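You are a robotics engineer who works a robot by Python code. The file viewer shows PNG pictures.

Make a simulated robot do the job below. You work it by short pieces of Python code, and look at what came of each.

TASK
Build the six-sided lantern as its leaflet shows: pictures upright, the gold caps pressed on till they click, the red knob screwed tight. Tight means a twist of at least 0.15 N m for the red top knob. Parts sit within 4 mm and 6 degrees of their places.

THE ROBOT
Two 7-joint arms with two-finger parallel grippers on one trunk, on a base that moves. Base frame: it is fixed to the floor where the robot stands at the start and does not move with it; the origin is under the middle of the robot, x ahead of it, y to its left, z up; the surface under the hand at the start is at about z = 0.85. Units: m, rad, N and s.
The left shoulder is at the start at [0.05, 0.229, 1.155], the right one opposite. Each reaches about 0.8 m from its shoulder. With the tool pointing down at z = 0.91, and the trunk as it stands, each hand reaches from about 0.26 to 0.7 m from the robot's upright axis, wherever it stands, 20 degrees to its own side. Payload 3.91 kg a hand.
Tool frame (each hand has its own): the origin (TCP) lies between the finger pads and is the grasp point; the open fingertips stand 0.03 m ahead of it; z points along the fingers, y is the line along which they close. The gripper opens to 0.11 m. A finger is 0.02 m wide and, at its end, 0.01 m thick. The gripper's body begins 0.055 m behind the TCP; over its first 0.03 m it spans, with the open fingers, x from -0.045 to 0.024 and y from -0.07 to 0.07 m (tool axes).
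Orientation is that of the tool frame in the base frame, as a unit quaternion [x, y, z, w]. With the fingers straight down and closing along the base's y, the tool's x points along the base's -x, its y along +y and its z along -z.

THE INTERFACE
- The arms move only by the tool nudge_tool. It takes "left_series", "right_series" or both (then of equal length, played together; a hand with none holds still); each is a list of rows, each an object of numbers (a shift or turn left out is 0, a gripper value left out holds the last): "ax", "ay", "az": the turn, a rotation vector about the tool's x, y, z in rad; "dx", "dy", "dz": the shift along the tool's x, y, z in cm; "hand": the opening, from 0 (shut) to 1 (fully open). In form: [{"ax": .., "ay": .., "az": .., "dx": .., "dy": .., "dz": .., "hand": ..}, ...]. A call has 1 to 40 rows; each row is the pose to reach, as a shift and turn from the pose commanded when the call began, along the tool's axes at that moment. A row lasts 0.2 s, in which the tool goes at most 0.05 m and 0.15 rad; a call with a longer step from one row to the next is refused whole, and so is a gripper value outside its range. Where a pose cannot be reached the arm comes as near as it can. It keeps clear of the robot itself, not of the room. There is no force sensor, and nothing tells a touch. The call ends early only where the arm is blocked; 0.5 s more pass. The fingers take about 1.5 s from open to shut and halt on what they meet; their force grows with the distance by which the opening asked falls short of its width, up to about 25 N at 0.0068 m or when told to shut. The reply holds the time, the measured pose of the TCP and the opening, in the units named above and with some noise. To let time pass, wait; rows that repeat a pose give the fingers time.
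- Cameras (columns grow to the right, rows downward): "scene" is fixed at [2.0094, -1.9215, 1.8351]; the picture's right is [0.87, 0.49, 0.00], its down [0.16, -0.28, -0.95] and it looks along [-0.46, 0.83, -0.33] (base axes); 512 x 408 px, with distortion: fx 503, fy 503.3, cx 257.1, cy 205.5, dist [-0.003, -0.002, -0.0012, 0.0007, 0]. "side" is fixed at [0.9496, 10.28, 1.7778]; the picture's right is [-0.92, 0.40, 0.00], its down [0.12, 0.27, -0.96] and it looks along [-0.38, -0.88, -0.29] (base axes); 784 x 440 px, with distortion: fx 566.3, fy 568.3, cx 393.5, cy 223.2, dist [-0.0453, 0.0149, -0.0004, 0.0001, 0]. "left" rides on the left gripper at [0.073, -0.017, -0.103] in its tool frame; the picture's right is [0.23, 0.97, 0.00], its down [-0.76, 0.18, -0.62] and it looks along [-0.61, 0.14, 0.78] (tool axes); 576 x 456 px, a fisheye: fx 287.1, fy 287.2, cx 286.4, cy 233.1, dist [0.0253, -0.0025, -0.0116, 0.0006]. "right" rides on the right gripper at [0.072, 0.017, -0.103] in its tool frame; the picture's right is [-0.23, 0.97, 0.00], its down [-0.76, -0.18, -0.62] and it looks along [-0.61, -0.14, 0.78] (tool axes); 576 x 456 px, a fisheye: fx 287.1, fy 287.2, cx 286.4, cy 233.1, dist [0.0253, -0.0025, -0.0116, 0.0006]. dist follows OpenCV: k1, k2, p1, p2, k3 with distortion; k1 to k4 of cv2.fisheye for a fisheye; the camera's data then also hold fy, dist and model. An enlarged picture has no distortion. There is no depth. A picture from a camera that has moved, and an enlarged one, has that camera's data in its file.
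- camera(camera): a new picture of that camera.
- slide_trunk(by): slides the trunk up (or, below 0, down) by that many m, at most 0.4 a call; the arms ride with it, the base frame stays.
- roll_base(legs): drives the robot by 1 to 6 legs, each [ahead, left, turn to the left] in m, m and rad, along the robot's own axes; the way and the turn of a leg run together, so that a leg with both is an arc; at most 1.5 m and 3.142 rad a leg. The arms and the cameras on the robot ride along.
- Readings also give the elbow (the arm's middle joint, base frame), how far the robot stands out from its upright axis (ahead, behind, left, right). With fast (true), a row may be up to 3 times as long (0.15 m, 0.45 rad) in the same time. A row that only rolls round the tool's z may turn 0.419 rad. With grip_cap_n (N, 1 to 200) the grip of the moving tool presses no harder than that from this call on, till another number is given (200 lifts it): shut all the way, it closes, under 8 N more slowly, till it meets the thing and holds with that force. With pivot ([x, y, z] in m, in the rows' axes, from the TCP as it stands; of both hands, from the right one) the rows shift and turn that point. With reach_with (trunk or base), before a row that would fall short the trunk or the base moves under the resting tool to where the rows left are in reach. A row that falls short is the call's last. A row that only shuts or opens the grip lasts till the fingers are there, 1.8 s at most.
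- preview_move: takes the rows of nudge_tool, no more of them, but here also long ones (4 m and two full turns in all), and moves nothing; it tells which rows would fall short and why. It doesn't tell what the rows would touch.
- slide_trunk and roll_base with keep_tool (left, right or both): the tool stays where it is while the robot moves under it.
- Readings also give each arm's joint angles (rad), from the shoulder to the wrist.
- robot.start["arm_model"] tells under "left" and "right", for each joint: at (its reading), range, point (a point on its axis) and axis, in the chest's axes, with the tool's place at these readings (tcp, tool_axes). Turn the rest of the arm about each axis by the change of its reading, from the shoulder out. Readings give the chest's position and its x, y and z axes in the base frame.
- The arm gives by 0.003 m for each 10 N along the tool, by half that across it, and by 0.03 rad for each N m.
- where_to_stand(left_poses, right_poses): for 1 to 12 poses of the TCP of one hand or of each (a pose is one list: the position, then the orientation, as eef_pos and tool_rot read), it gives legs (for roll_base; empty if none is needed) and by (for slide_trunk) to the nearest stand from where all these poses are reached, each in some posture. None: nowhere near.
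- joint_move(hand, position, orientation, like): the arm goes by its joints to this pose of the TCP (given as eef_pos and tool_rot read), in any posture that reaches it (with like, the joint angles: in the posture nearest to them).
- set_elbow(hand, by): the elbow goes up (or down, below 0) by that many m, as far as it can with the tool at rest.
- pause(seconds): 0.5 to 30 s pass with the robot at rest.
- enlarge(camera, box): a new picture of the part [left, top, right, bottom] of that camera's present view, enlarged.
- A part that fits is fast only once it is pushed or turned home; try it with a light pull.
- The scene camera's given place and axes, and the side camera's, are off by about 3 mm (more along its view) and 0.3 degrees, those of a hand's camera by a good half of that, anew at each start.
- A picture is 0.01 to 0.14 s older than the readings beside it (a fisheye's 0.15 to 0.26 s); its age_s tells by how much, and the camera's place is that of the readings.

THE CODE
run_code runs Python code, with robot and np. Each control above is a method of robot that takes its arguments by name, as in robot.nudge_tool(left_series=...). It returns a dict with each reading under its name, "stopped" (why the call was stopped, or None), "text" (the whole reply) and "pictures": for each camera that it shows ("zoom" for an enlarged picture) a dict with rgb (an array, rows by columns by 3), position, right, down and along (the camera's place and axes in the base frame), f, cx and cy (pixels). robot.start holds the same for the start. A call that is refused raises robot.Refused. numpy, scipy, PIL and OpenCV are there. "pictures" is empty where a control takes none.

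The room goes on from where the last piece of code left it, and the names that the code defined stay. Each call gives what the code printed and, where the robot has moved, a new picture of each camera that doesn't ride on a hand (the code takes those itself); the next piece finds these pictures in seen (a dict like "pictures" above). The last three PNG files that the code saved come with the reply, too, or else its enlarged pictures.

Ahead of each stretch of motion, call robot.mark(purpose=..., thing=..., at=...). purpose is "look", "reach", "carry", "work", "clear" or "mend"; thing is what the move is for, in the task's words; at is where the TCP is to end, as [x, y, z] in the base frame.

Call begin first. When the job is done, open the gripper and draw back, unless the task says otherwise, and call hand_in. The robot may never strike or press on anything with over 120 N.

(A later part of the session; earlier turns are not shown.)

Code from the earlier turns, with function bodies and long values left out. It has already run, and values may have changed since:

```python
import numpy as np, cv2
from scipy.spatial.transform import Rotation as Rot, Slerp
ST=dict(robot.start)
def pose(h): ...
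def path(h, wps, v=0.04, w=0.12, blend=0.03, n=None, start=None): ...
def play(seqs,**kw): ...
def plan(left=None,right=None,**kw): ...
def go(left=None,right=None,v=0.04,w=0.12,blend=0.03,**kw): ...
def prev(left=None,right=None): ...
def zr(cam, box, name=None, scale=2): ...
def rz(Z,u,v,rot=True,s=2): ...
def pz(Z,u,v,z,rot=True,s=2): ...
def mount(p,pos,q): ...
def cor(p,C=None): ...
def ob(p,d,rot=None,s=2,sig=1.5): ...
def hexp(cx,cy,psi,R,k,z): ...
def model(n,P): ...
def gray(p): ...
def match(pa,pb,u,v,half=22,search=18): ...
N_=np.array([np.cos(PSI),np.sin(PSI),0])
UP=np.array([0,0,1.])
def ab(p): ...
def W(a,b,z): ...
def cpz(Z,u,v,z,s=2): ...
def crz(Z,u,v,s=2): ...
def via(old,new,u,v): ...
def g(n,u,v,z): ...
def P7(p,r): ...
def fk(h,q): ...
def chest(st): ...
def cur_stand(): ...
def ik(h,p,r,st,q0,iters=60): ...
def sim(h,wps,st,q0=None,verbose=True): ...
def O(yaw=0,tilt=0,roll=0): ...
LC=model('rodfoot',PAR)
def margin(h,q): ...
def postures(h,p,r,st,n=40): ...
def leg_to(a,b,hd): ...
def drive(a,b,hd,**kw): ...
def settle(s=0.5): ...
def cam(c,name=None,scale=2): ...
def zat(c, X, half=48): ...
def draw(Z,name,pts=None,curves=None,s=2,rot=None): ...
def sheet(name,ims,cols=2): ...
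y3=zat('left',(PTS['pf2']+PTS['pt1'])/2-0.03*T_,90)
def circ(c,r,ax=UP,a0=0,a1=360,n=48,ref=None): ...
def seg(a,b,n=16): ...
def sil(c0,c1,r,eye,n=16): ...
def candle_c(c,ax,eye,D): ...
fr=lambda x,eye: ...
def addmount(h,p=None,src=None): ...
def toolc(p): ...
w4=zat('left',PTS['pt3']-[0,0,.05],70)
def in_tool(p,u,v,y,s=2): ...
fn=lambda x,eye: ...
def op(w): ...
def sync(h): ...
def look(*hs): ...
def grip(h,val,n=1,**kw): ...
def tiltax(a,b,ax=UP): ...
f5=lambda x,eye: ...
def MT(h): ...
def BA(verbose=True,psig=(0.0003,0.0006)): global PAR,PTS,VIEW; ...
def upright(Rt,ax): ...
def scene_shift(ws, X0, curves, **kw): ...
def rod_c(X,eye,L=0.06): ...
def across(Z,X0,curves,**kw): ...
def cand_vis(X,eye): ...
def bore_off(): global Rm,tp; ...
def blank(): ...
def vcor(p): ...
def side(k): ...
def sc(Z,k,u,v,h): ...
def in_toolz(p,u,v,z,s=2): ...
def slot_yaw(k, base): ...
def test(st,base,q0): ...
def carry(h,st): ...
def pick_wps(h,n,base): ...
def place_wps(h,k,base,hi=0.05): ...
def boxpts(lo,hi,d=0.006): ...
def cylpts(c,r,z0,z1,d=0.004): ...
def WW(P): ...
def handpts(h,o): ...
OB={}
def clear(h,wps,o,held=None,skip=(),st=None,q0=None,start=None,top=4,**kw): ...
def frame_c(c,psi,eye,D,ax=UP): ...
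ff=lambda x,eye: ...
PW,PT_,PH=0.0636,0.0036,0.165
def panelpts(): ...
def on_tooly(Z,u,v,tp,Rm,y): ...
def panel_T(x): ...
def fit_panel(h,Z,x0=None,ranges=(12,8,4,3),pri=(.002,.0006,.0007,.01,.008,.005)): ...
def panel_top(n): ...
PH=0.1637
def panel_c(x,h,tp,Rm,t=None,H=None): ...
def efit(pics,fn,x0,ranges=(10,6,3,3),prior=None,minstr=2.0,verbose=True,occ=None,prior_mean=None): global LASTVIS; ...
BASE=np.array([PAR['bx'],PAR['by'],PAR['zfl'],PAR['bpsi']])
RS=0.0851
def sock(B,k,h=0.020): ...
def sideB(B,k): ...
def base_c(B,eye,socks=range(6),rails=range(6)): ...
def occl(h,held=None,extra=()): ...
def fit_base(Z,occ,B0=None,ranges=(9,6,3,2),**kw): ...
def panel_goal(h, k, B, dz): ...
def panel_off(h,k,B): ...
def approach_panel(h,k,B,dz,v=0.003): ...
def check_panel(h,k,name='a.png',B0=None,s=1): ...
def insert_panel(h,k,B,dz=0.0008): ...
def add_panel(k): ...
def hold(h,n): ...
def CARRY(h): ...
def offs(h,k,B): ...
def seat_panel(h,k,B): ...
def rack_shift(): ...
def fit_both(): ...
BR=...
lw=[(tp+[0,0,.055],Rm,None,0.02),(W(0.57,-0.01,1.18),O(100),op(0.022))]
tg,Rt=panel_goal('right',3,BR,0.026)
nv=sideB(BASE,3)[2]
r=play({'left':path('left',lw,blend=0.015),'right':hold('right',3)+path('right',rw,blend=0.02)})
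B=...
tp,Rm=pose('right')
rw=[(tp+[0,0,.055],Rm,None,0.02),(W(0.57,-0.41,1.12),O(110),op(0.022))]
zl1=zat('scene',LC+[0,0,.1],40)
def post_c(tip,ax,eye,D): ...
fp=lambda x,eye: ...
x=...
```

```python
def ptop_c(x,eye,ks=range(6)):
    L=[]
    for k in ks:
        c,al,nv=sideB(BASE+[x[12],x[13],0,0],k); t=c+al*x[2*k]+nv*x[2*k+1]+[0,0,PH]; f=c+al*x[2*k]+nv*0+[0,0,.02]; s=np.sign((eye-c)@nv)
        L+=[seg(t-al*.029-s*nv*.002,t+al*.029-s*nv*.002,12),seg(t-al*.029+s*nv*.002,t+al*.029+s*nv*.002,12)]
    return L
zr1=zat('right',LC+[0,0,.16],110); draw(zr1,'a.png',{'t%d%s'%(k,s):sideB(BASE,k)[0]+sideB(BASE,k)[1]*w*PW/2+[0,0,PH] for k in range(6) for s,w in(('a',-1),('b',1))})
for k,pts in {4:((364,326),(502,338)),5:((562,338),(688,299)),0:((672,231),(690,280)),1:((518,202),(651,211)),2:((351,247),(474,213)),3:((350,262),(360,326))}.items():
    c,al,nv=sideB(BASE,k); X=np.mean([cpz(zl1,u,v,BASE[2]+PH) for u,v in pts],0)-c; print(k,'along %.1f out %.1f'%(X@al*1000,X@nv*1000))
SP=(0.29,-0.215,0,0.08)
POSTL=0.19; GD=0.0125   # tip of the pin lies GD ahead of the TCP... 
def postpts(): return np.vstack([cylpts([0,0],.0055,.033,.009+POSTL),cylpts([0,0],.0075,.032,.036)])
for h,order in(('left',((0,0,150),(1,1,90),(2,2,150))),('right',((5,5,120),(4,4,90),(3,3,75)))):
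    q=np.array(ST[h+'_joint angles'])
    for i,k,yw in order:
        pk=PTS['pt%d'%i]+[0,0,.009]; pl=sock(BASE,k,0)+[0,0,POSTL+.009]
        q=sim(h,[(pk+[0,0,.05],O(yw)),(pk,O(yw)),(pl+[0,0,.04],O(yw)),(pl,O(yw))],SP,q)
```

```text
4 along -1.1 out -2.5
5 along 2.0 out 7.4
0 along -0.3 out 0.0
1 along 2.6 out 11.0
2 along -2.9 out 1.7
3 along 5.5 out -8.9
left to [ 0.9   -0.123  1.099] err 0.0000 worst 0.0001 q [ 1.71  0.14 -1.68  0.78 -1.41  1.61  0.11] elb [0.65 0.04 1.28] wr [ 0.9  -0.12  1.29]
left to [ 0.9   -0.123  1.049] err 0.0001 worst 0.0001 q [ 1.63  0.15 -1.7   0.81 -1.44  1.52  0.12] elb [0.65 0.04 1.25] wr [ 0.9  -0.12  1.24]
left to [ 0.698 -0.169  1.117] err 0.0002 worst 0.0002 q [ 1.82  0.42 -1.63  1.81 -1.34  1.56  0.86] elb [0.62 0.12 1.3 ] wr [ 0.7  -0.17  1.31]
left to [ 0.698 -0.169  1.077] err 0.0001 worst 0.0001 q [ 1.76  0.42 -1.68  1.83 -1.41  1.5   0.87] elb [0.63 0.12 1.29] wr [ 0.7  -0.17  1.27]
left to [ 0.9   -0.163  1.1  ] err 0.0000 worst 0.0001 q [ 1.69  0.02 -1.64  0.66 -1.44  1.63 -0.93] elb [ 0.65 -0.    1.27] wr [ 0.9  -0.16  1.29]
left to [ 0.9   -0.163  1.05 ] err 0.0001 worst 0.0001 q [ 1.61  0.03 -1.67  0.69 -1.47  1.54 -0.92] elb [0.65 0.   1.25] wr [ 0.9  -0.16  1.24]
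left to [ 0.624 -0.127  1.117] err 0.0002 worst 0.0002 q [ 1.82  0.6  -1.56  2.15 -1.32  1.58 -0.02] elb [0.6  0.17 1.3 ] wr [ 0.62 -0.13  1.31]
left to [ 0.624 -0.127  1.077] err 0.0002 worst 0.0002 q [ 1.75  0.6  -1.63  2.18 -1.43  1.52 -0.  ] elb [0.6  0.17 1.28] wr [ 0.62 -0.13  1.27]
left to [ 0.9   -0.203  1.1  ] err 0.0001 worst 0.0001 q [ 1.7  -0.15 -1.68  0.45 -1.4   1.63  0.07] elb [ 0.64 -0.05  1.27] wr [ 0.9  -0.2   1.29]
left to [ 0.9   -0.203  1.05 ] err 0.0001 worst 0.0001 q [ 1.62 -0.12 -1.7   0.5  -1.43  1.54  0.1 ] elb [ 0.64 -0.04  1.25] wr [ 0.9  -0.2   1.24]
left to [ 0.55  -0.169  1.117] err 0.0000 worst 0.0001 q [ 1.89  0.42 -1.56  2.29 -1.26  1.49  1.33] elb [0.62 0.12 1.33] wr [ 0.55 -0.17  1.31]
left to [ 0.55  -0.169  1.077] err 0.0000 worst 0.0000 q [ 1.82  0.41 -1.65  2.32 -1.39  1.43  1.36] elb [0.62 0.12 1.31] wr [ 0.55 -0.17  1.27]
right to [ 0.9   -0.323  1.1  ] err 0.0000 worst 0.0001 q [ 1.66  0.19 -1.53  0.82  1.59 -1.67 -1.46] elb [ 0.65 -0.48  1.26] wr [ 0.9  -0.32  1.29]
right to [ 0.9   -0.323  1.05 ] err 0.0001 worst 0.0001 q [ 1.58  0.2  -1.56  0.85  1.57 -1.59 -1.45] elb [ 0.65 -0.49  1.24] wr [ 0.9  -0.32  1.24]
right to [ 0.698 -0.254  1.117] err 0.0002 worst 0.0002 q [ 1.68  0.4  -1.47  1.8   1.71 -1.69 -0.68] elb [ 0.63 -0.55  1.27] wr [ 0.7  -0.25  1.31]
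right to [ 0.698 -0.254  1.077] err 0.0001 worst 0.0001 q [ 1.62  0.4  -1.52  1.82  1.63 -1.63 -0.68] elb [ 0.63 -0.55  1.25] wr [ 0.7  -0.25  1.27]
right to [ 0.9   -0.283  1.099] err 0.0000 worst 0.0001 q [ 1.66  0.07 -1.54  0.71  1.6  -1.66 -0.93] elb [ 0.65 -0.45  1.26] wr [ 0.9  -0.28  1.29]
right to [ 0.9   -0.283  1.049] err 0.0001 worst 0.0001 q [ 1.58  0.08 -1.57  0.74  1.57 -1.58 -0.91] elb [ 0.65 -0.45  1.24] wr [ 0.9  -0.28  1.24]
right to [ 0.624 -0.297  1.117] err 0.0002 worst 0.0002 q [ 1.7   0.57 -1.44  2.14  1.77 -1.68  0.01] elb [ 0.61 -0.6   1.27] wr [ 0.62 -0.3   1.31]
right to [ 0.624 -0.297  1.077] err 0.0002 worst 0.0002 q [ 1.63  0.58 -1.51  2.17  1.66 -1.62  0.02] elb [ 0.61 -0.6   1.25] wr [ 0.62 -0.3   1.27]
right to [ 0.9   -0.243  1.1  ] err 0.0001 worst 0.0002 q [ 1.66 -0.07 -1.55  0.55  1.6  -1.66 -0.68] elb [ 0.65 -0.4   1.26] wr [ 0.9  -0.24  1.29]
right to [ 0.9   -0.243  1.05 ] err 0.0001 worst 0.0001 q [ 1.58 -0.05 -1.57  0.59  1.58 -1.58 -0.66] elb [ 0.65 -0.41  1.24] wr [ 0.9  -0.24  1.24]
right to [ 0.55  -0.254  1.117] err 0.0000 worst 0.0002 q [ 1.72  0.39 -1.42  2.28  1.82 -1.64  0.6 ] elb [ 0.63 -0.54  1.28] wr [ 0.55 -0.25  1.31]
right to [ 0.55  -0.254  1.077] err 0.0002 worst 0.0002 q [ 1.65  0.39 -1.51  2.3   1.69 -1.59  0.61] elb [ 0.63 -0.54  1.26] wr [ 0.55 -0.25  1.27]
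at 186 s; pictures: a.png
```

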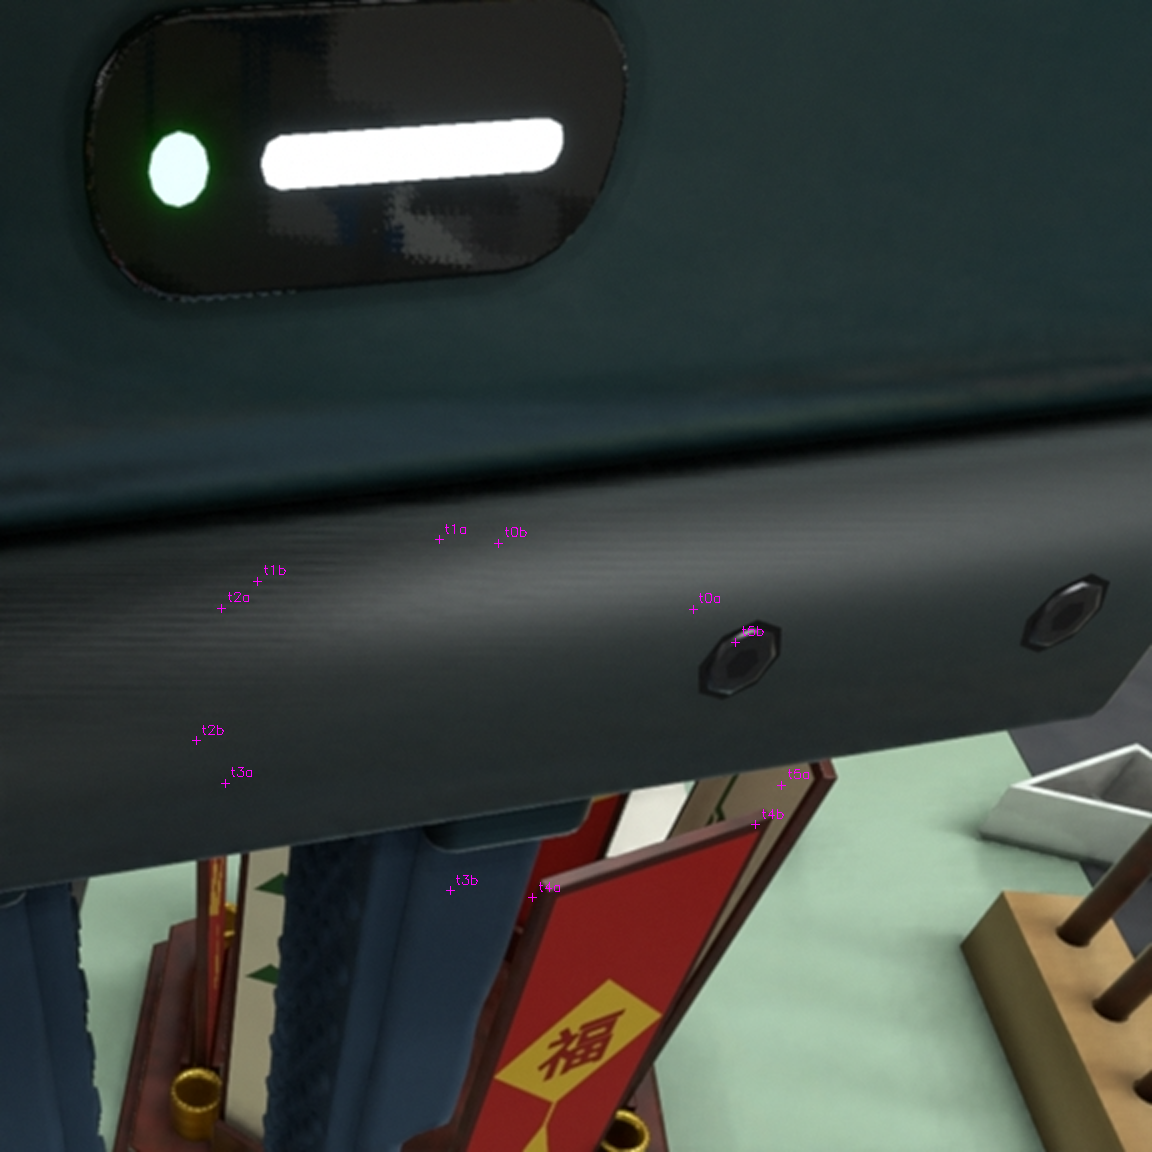

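```python
ZPK=1.050
def post_pick(i): return np.r_[PTS['pt%d'%i][:2],ZPK]
robot.mark(purpose='reach',thing='corner post',at=[float(x) for x in post_pick(5)])
r=drive(0.29,-0.215,0); sync('left'); sync('right'); print(ab(pose('left')[0]),ab(pose('right')[0]))
pk=post_pick(5)+0.001*N_; rw=[(pk+[0,0,.035],O(120)),(pk,O(120),None,0.012)]
clear('right',rw,0.022,blend=0.015)
if not r['stopped']:
    go(right=rw,blend=0.015); look(); tp,Rm=pose('right')
    Z=zat('right',tp+Rm.apply([0,0,.05]),100); draw(Z,'a.png',{k:v for k,v in PTS.items() if k[:2] in('pt','pf')})
```

```text
leg [ 0.135  0.005 -0.014] stopped None stand [ 0.284 -0.213 -0.414  0.08 ] [0.224, -0.2762, -0.245] [0.479, 0.295, 0.509, 0.513]
[ 0.7037 -0.0133  1.1782] [ 0.7004 -0.4113  1.1205]
rows 11 ik err 0.0002 margin 0.29 q [ 1.58  0.16 -1.56  0.77  1.56 -1.58 -1.5 ] hand-post5 3mm@8 hand-post4 17mm@10 hand-post3 53mm@10
right p [ 0.7987 -0.5255  1.0491] z [-0.0004  0.0028 -1.    ] y [-0.9592 -0.2827 -0.0004] open 0.0221 q [ 1.57  0.17 -1.53  0.78  1.55 -1.6  -1.49] elb [ 0.51 -0.61  1.23]
at 191 s; pictures: scene, side, a.png
```

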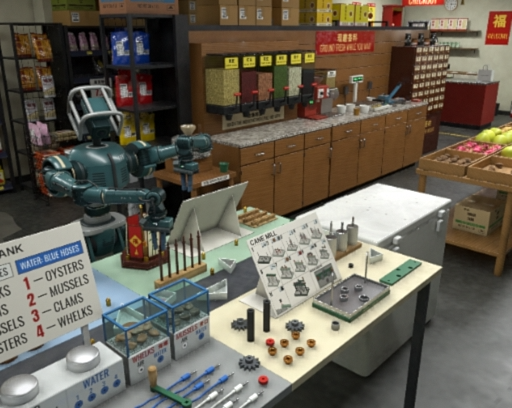

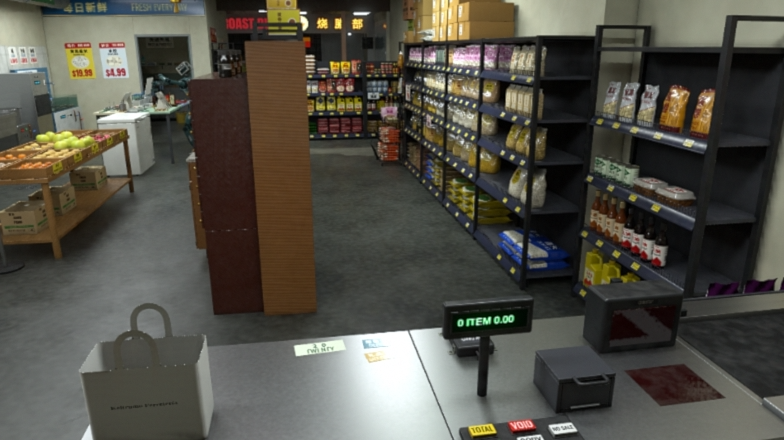

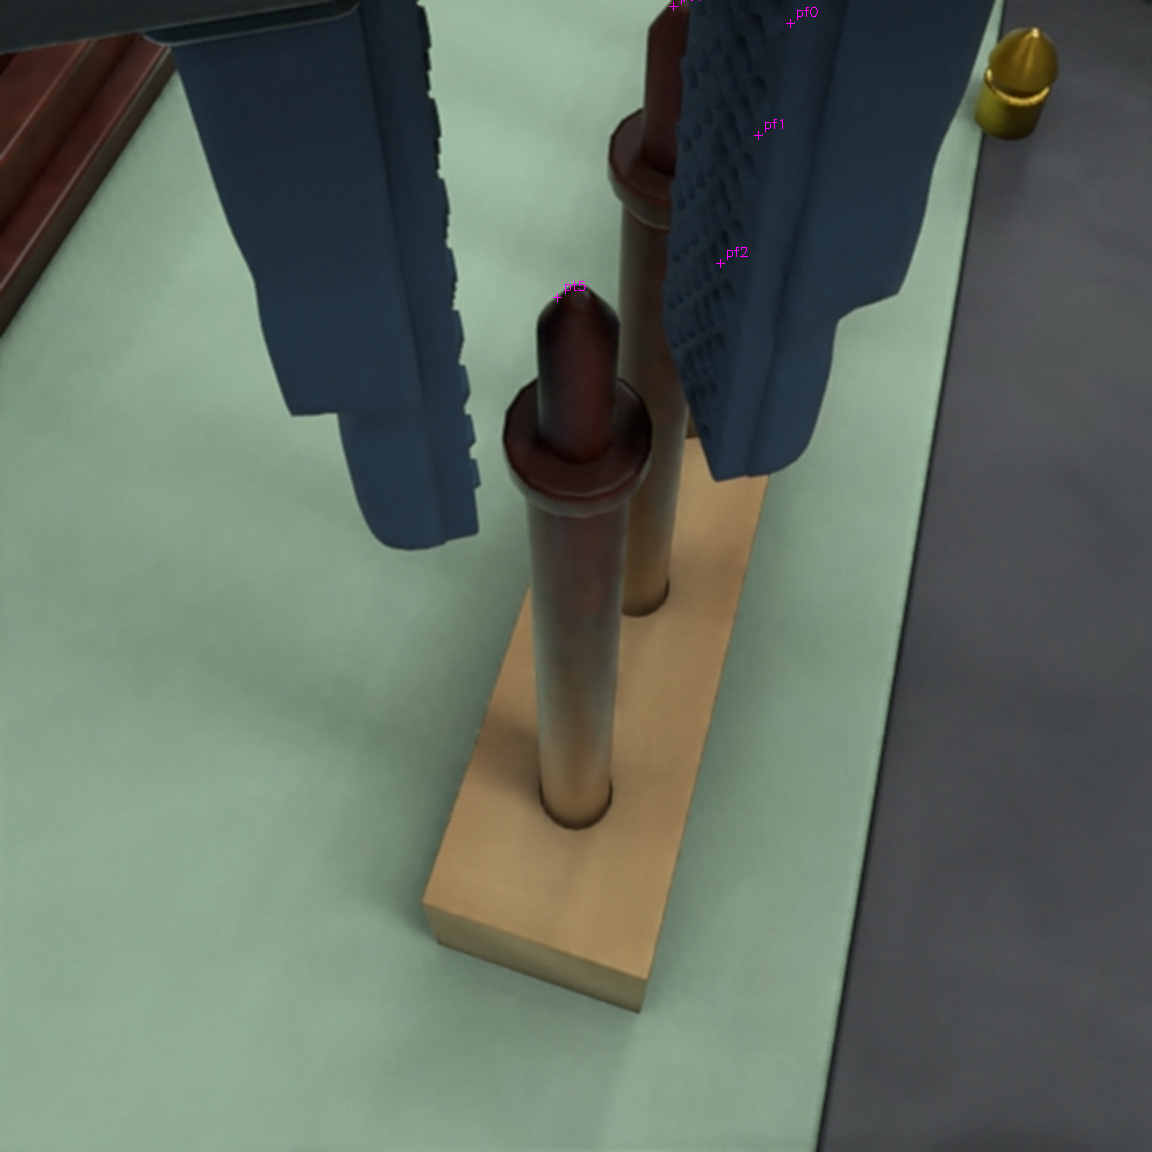

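```python
def post_c(tip,ax,eye,D,foot=False):
    rp,lp,rc,rs,L=D; c=tip-ax*lp; e=eye-tip
    out=sil(tip-ax*.009,c+ax*.004,rp,eye,6)+[circ(c,rc,ax,60,140,8,ref=e),circ(c,rc,ax,-140,-60,8,ref=e)]+sil(c-ax*.016,tip-ax*(L-.004),rs,eye,30)
    if foot: out.append(circ(tip-ax*L,rs,ax,-70,70,14,ref=e))
    return out
fp=lambda x,eye: post_c(x[:3],UP,eye,[*x[3:7],0.15])+[circ(np.r_[x[:2],0.8845],x[7],UP,-80,80,14,ref=eye-x[:3])]
x=efit([Z],fp,np.r_[PTS['pt5']+0.0015*N_,.0036,.0233,.007,.0054,.006],ranges=(12,8,4,2),prior=[.003,.003,.001,.001,.002,.002,.001,.001])
print('tip in tool',Rm.inv().apply(x[:3]-tp),'collar',Rm.inv().apply(x[:3]-[0,0,x[4]]-tp)); PD=list(x[3:7]); Zpost=Z
draw(Z,'b.png',curves=fp(x,cor(Z)['position']),s=1)
ob(Z,dict(c2=(1035,33)))
grip('right',0); del OB['post5']
k=5; rad=(sock(BASE,k)-LC)*[1,1,0]/RS; tg=sock(BR,k,0.028)+[0,0,POSTL+.009]
rw=[(pk+[0,0,.05],O(120),None,0.012),(tg+0.03*rad+[0,0,.02],O(120))]
clear('right',rw,0.007,postpts(),blend=0.008,skip=('table','block'))
robot.mark(purpose='carry',thing='corner post',at=[float(x) for x in tg-[0,0,.028]])
go(right=rw,blend=0.008); look(); tp,Rm=pose('right')
Z=zat('right',tp+Rm.apply([0,0,.11]),90); draw(Z,'a.png'); cam('scene'); Zs=zat('scene',tp+Rm.apply([0,0,.11]),32); draw(Zs,'c.png')
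```

```text
efit [ 0.8003 -0.5265  1.0408  0.004   0.0243  0.0079  0.0059  0.0065] n 102 med 0.27 in 0.86
tip in tool [-0.0011 -0.0005  0.009 ] collar [-0.0011 -0.0005  0.0333]
opening 0.0065 None
rows 11 ik err 0.0002 margin 0.27 q [ 1.68  0.4  -1.44  1.68  1.69 -1.73 -0.81] hand-post4 17mm@0 held-post4 26mm@0 held-L_p5 31mm@10 held-L_p4 32mm@10
right p [ 0.642  -0.4319  1.1248] z [-0.0004  0.0028 -1.    ] y [-0.9592 -0.2827 -0.0004] open 0.0065 q [ 1.7   0.41 -1.47  1.68  1.71 -1.71 -0.81] elb [ 0.48 -0.68  1.27]
at 195 s; pictures: scene, side, b.png, a.png, c.png
```

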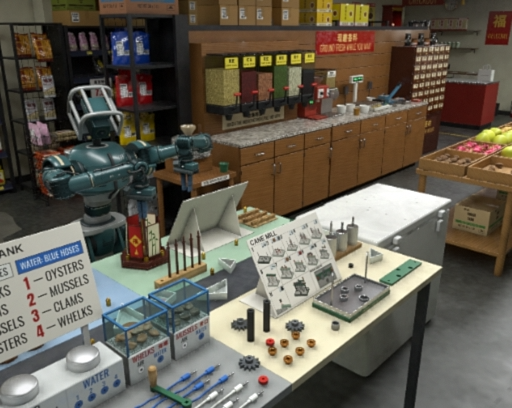

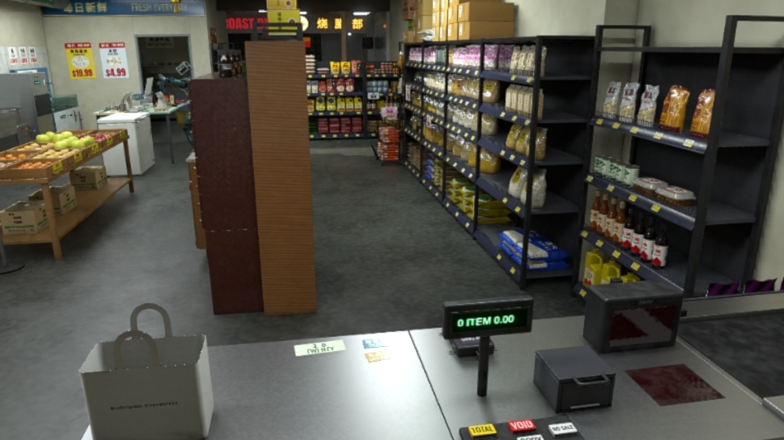

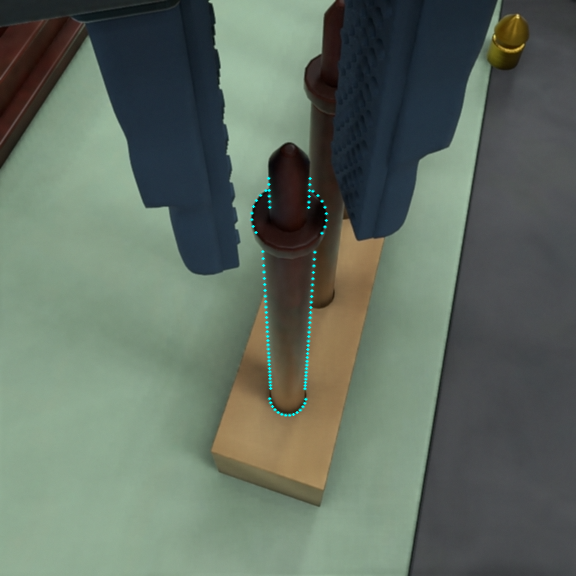

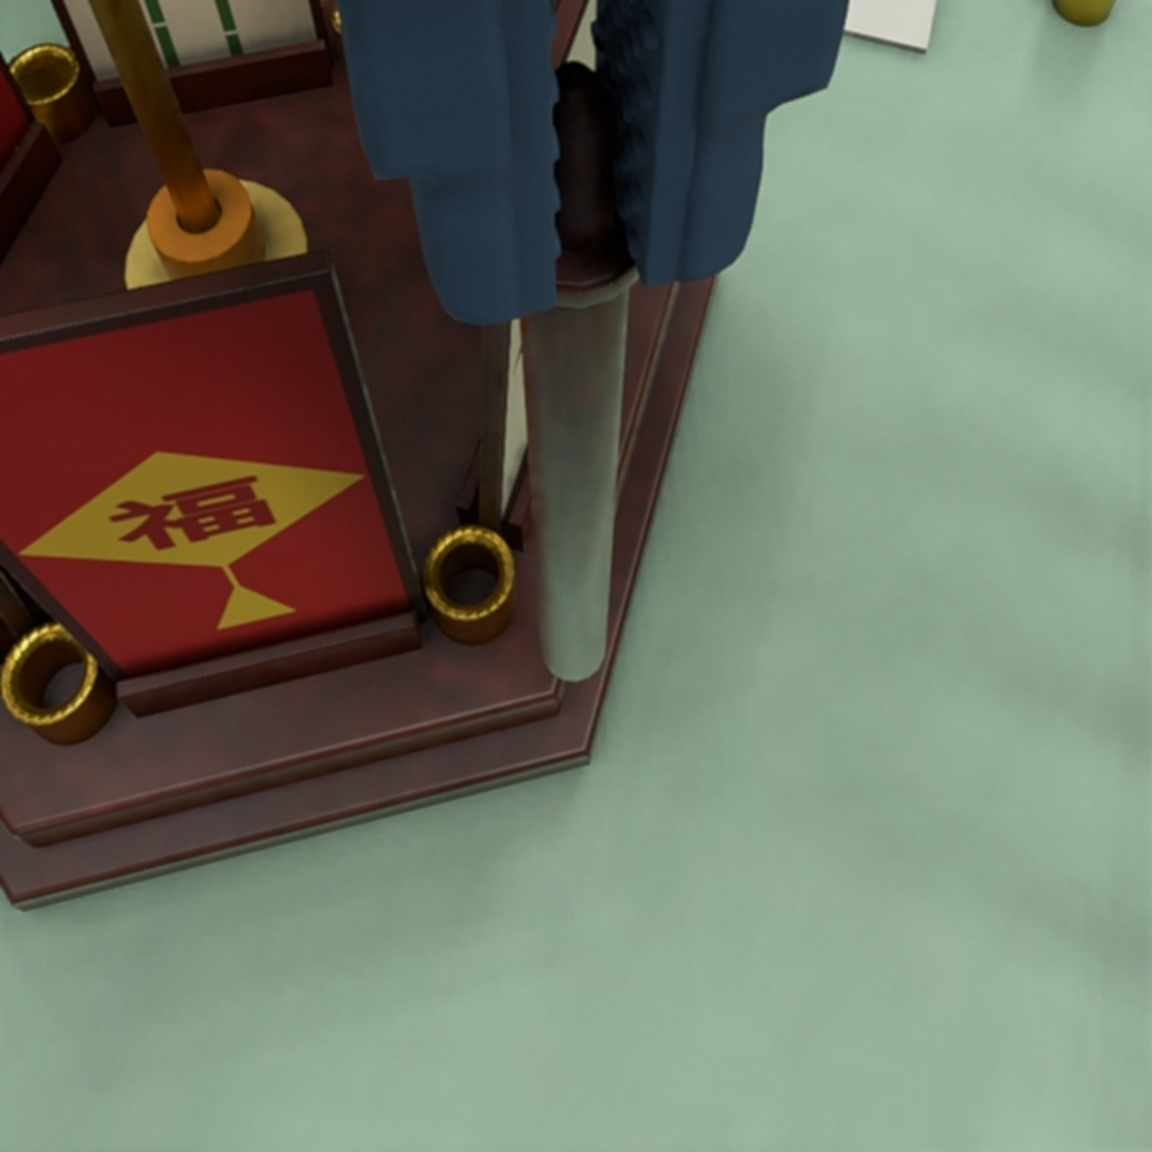

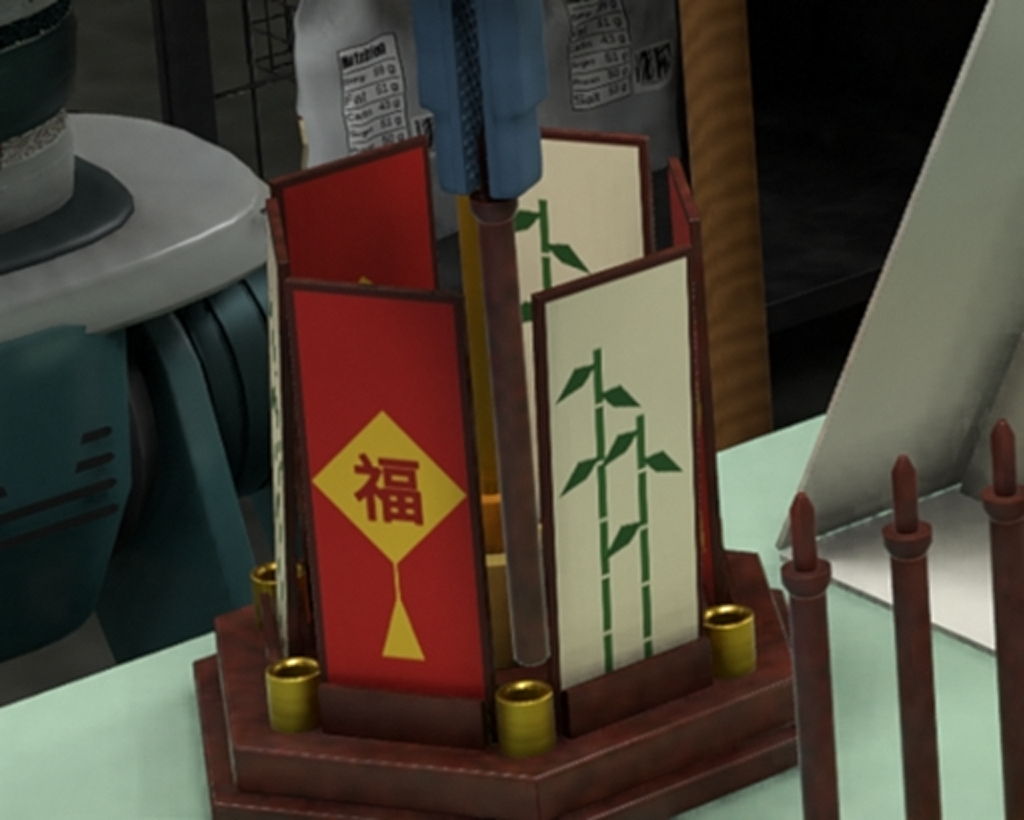

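```python
def on_axis(Z,u,v,X0):
    o,d=crz(Z,u,v); t=((X0-o)[:2]@d[:2])/(d[:2]@d[:2]); return o+d*t
X0=tp+Rm.apply([-.001,0,.1])
print('collar',on_axis(Zs,494,204,X0),'foot',on_axis(Zs,531,660,X0),'fingertip',on_axis(Zs,494,192,X0),'tcp',tp)
print('post4 collar',on_axis(Zs,806,567,PTS['pt4']),'tip',on_axis(Zs,802,493,PTS['pt4']),'socket5',on_axis(Zs,525,689,sock(BASE,5)))
PD=[0.004,0.0243,0.0079,0.0059]
def held_post(x,tp,Rm):
    ax=-Rot.from_rotvec([x[3],x[4],0]).apply([0,0,1.]); return tp+Rm.apply(x[:3]),Rm.apply(ax)
def hpost_c(x,tp,Rm,eye,L):
    tip,ax=held_post(x,tp,Rm); c=tip-ax*PD[1]
    return sil(c-ax*.022,tip-ax*(L-.005),PD[3],eye,36)+[circ(tip-ax*(L-.0005),PD[3],ax,-70,70,16,ref=eye-tip)]
x=efit([Z],lambda x,eye: hpost_c(x,tp,Rm,eye,x[5]),[-.0011,0,.009,0,0,.19],ranges=(12,8,4,2),prior=[.0003,.0003,.0002,.02,.02,.002]); draw(Z,'a.png',curves=hpost_c(x,tp,Rm,cor(Z)['position'],x[5]),s=1)
```

```text
collar [ 0.6416 -0.4328  1.0877] foot [ 0.6418 -0.4326  0.9241] fingertip [ 0.6418 -0.4326  1.0919] tcp [ 0.643  -0.4329  1.1246]
post4 collar [ 0.8081 -0.4871  1.0156] tip [ 0.8083 -0.487   1.0406] socket5 [ 0.6185 -0.4113  0.8994]
efit [-0.001   0.      0.009   0.0017 -0.0048  0.1897] n 88 med 0.20 in 0.89
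at 195 s; pictures: a.png
```

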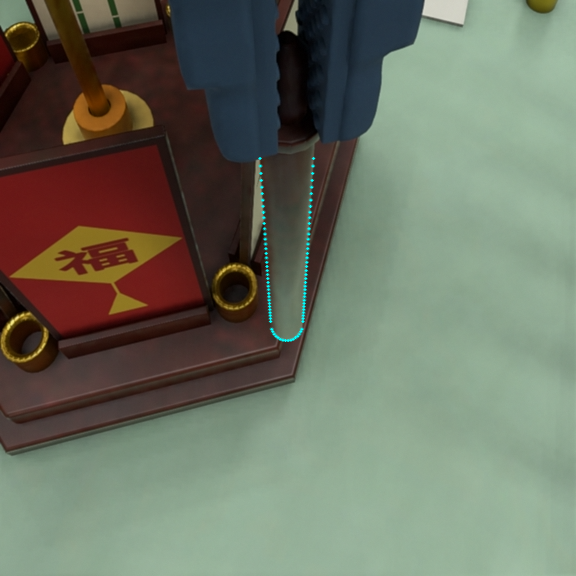

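```python
POSTL=0.190; HQ={'right':x[:5].copy()}
def post_foot(h):
    tp,Rm=pose(h); tip,ax=held_post(HQ[h],tp,Rm); return tip-ax*POSTL,ax
def post_goal(h,k,B,dz,Rn=None):
    Rn=Rn or pose(h)[1]; tip,ax=held_post(HQ[h],np.zeros(3),Rot.identity()); Rt=upright(Rn,ax)
    return sock(B,k,dz)-Rt.apply(tip-ax*POSTL),Rt
def fit_post(h,Z,x0=None,ranges=(12,8,4,2),tight=False):
    tp,Rm=toolc(Z); x=efit([Z],lambda x,eye: hpost_c(x,tp,Rm,eye,POSTL),[0,0,.009,0,0] if x0 is None else x0,ranges=ranges,prior=[.0003,.0002,.0001,.003,.003] if tight else [.001,.0003,.0002,.02,.01],verbose=not tight); HQ[h]=x; return x
def base_near(B,eye,k):
    L=[circ(sock(B,k),0.0094,n=48),circ(sock(B,k,0.0178),0.0065,n=30)]+base_c(B,eye,socks=[(k+1)%6,(k-1)%6],rails=[])
    for j in(k,(k-1)%6):
        c,al,nv=sideB(B,j); c=c+[0,0,.018]+nv*.0073; L.append(seg(c-al*.028,c+al*.028,14))
    return L
def check_post(h,k,name='a.png',B0=None,refit=True,s=1):
    tp,Rm=pose(h); Z=zat(h,sock(BASE,k),60)
    if refit: fit_post(h,zat(h,tp+Rm.apply([0,0,.11]),90),HQ[h],ranges=(4,3,2),tight=True)
    tip,ax=held_post(HQ[h],tp,Rm); pp=np.array([tip-ax*t for t in np.linspace(0,POSTL,60)]); pp=np.vstack([pp+d for d in circ([0,0,0],.0035,n=7)])
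    B=efit([Z],lambda B,eye: base_near(B,eye,k),BASE if B0 is None else B0,ranges=(14,9,5,3,2),prior=[.003,.003,.0001,.002],occ=occl(h,extra=[pp]))
    f,ax=post_foot(h); d=f-sock(B,k,0); print('base shift',np.round((B-BASE)*1000,1),'foot off mm',np.round(d*1000,1),'tilt',np.round(ax[:2]*1000,1))
    if name: draw(Z,name,curves=[np.vstack(base_near(B,cor(Z)['position'],k))[LASTVIS[0]]]+hpost_c(HQ[h],tp,Rm,cor(Z)['position'],POSTL),s=s)
    return B,d
B,d=check_post('right',5,'b.png',BR)
tg,Rt=post_goal('right',5,B,0.025,O(120))
go(right=[(tg+[0,0,.008],Rt,None,0.015),(tg,Rt,None,0.005)],blend=0.004); look(); B,d=check_post('right',5,'a.png',B,s=2)
```

```text
efit [ 0.5579 -0.3518  0.8782 -0.2359] n 125 med 0.68 in 0.69
base shift [ 1.3  1.1 -0.   1.2] foot off mm [ 23.1 -20.2  47.4] tilt [-0.3 -6.9]
right p [ 0.6186 -0.4116  1.1036] z [ 0.0036 -0.0052 -1.    ] y [-0.9592 -0.2827 -0.002 ] open 0.0065 q [ 1.67  0.39 -1.49  1.78  1.68 -1.67 -0.7 ] elb [ 0.48 -0.68  1.26]
efit [ 0.5567 -0.352   0.8782 -0.2361] n 113 med 0.51 in 0.67
base shift [ 0.1  1.  -0.   1.1] foot off mm [ 1.1  0.  25.8] tilt [-4.6  2. ]
at 197 s; pictures: scene, side, b.png, a.png
```

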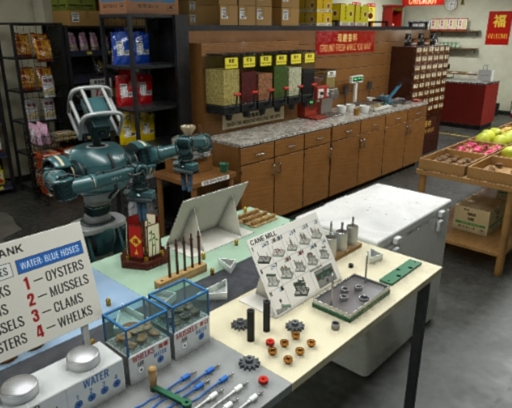

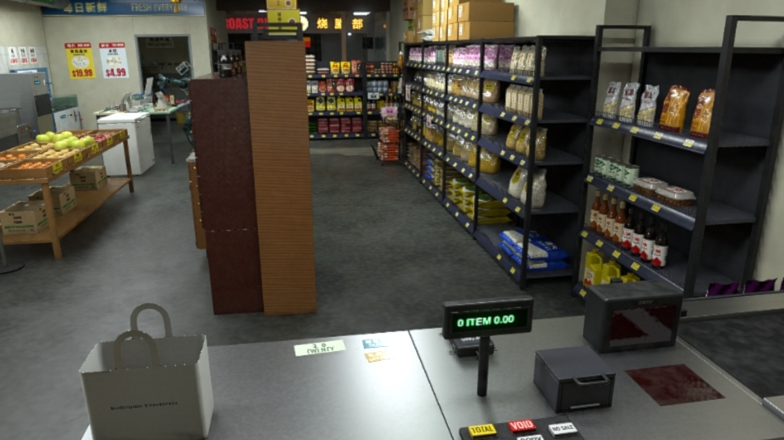

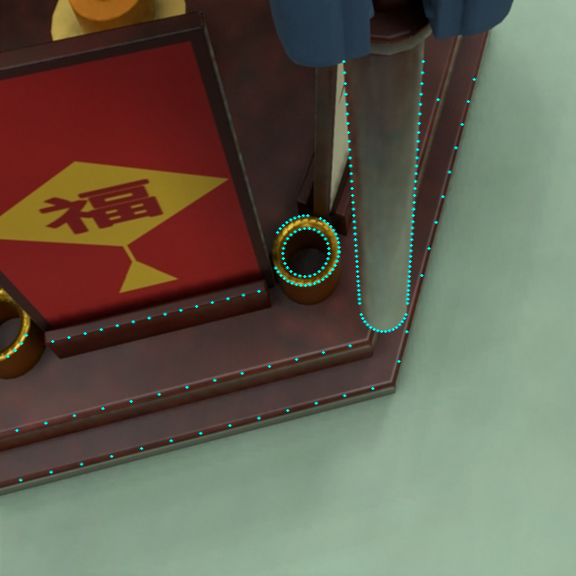

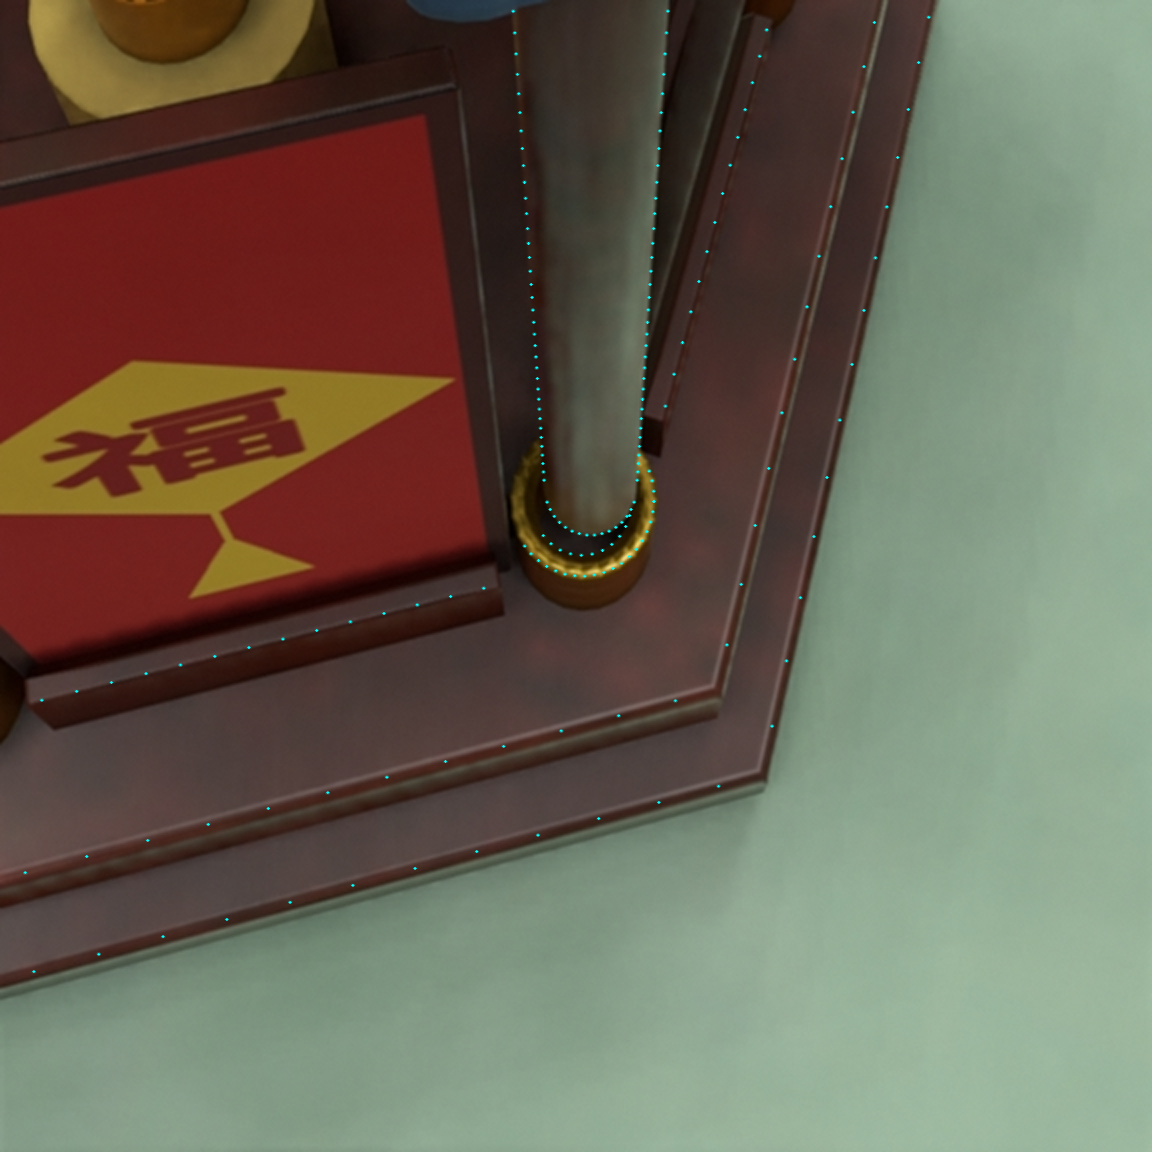

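```python
def insert_post(h,k,B,dz=-0.0015):
    t1,Rt=post_goal(h,k,B,0.0215); t2,_=post_goal(h,k,B,dz)
    r=go(**{h:[(t1,Rt,None,0.003),(t2,Rt)]},v=0.005,blend=0.001); look(); print('err mm',np.round((pose(h)[0]-t2)*1000,1),'rot',np.round((Rt.inv()*pose(h)[1]).as_rotvec()*1000,1)); return r
def scene_lantern(name='a.png',s=2,half=32,dz=0.125):
    cam('scene'); Z=zat('scene',LC+[0,0,dz],half); draw(Z,name,s=s); return Z
insert_post('right',5,B); tp,Rm=pose('right')
Z=zat('right',tp+Rm.apply([0,0,.11]),90); draw(Z,'b.png',curves=hpost_c(HQ['right'],tp,Rm,cor(Z)['position'],POSTL)+[circ(held_post(HQ['right'],tp,Rm)[0]-[0,0,PD[1]],PD[2])],s=1)
Zs=scene_lantern()
```

```text
right p [ 0.6172 -0.4104  1.0809] z [-0.0052 -0.0036 -1.    ] y [-0.9592 -0.2827  0.006 ] open 0.0065 q [ 1.62  0.39 -1.51  1.78  1.64 -1.64 -0.7 ] elb [ 0.48 -0.68  1.25]
err mm [0.7 0.  4.1] rot [-2.9 -2.9  0.4]
at 199 s; pictures: scene, side, b.png, a.png
```

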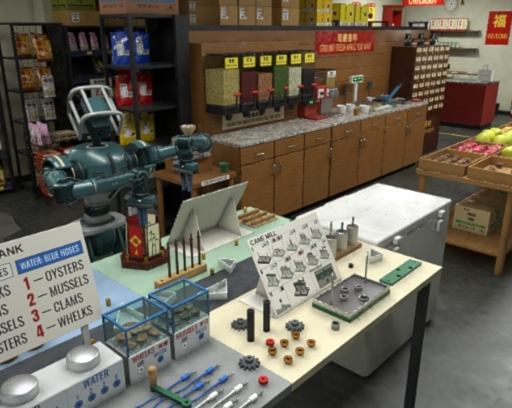

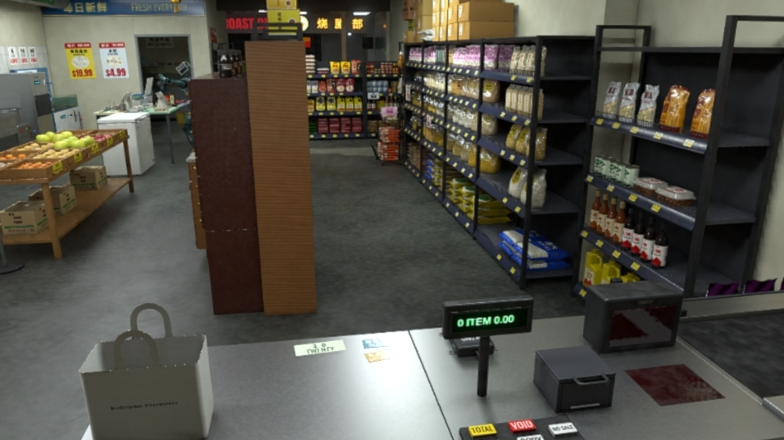

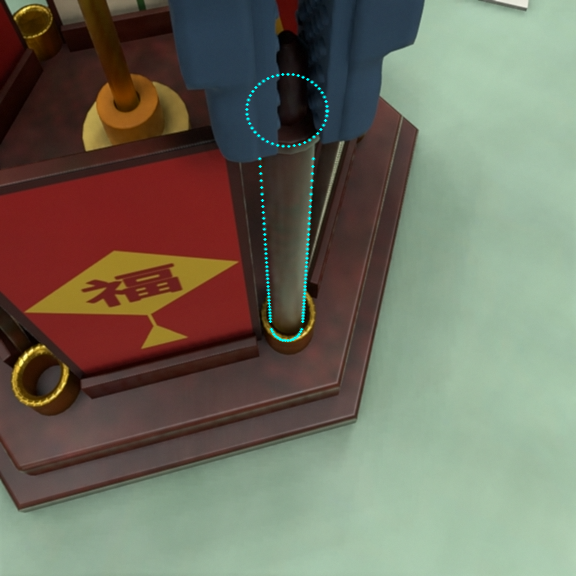

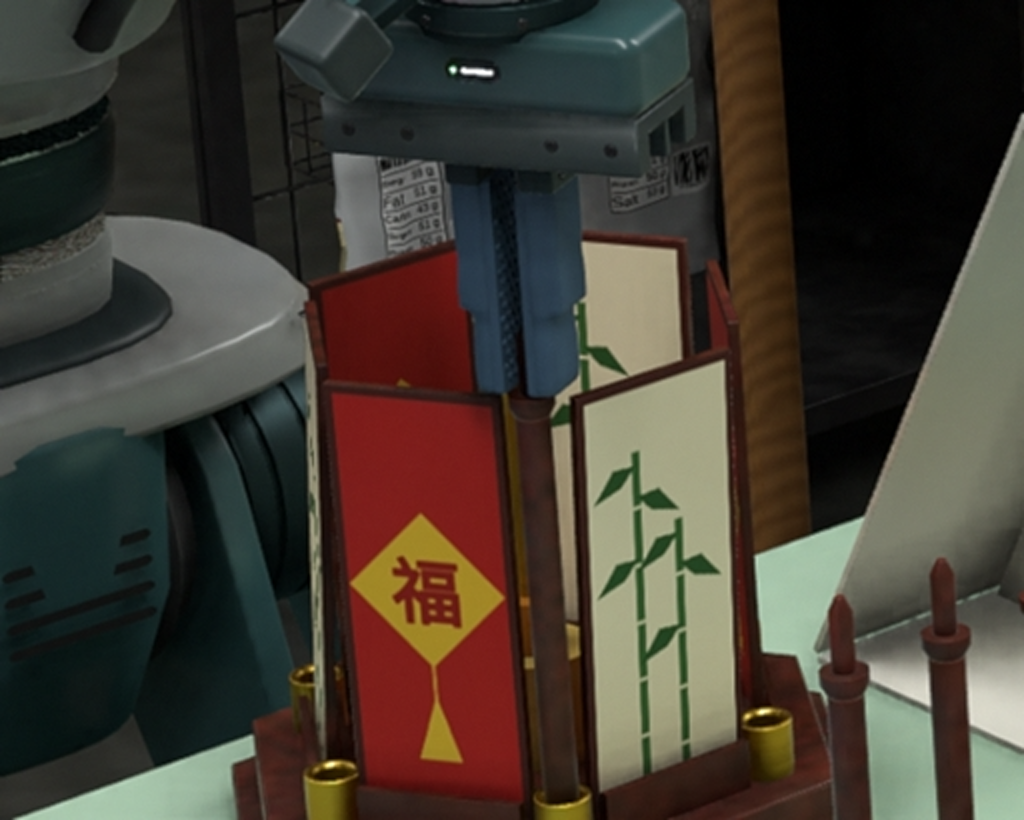

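```python
def add_post(k): OB['L_post%d'%k]=np.vstack([cylpts(sock(BASE,k),.006,.9,1.04),cylpts(sock(BASE,k),.008,1.04,1.046),cylpts(sock(BASE,k),.004,1.046,1.070)])
def lean_panel(k,out):
    c,al,nv=sideB(BASE,k); P=boxpts([-PW/2,-.002,0],[PW/2,.002,PH],.004); P[:,1]+=out*P[:,2]/PH; OB['L_p%d'%k]=c+P@np.array([al,nv,UP])
for k,o in((5,.007),(1,.008),(3,-.007)): lean_panel(k,o)
add_post(5); tp,Rm=pose('right'); YW={'left':{2:150,1:90,0:150},'right':{3:75,4:90}}
pkR=post_pick(4)+0.001*N_; pkL=post_pick(0)-0.001*N_
rw=[(tp+[0,0,.035],Rm,None,0.015),(pkR+[0,0,.04],O(75)),(pkR,O(75),None,0.012)]
lw=[(W(0.80,-0.07,1.175),O(125)),(pkL+[0,0,.04],O(150)),(pkL,O(150),None,0.012)]
clear('right',rw,0.022,blend=0.012); clear('left',lw,0.022,blend=0.012); prev(lw,rw)
robot.mark(purpose='clear',thing='corner post',at=[float(x) for x in rw[0][0]])
grip('right',op(0.022))
robot.mark(purpose='reach',thing='corner posts',at=[float(x) for x in pkR])
r=go(lw,rw,blend=0.012); look()
def pin_in_tool(h,i):
    tp,Rm=pose(h); Z=zat(h,tp+Rm.apply([0,0,.05]),100)
    fp=lambda x,eye: post_c(x[:3],UP,eye,PD+[0.15])+[circ(np.r_[x[:2],0.8845],.0065,UP,-80,80,14,ref=eye-x[:3])]
    x=efit([Z],fp,np.r_[PTS['pt%d'%i][:2],1.0407],ranges=(18,10,4,2),prior=[.003,.003,.001],verbose=False); t=Rm.inv().apply(x-tp); print(h,'tip in tool mm',np.round(t*1000,1))
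    return t,draw(Z,None,curves=fp(x,cor(Z)['position']),s=1)
tL,iL=pin_in_tool('left',0); tR,iR=pin_in_tool('right',4); sheet('b.png',[iL,iR])
Zs=scene_lantern(dz=0.15)
```

```text
rows 15 ik err 0.0002 margin 0.31 q [ 1.58  0.04 -1.57  0.65  1.58 -1.58 -0.7 ] hand-post4 3mm@14 hand-L_post5 6mm@0 hand-L_p5 10mm@0 hand-L_p4 10mm@0
rows 13 ik err 0.0001 margin 0.24 q [ 1.64  0.14 -1.71  0.77 -1.43  1.53  0.1 ] hand-post0 4mm@12 hand-post1 5mm@12 hand-leaflet 33mm@2 hand-post2 43mm@12
every row is in reach
opening 0.0217 None
left p [ 0.8436 -0.3322  1.05  ] z [ 0.0033  0.003  -1.    ] y [-0.6888 -0.7249 -0.0045] open 0.0224 q [ 1.62  0.14 -1.69  0.77 -1.46  1.53  0.11] elb [ 0.63 -0.12  1.25]
right p [ 0.8081 -0.4885  1.0495] z [-0.0024 -0.0038 -1.    ] y [-0.8783  0.4781  0.0003] open 0.0217 q [ 1.57  0.05 -1.54  0.66  1.54 -1.59 -0.7 ] elb [ 0.52 -0.58  1.23]
left tip in tool mm [-0.  -1.5  9.4]
right tip in tool mm [-3.6  1.9 10. ]
at 204 s; pictures: scene, side, b.png, a.png
```

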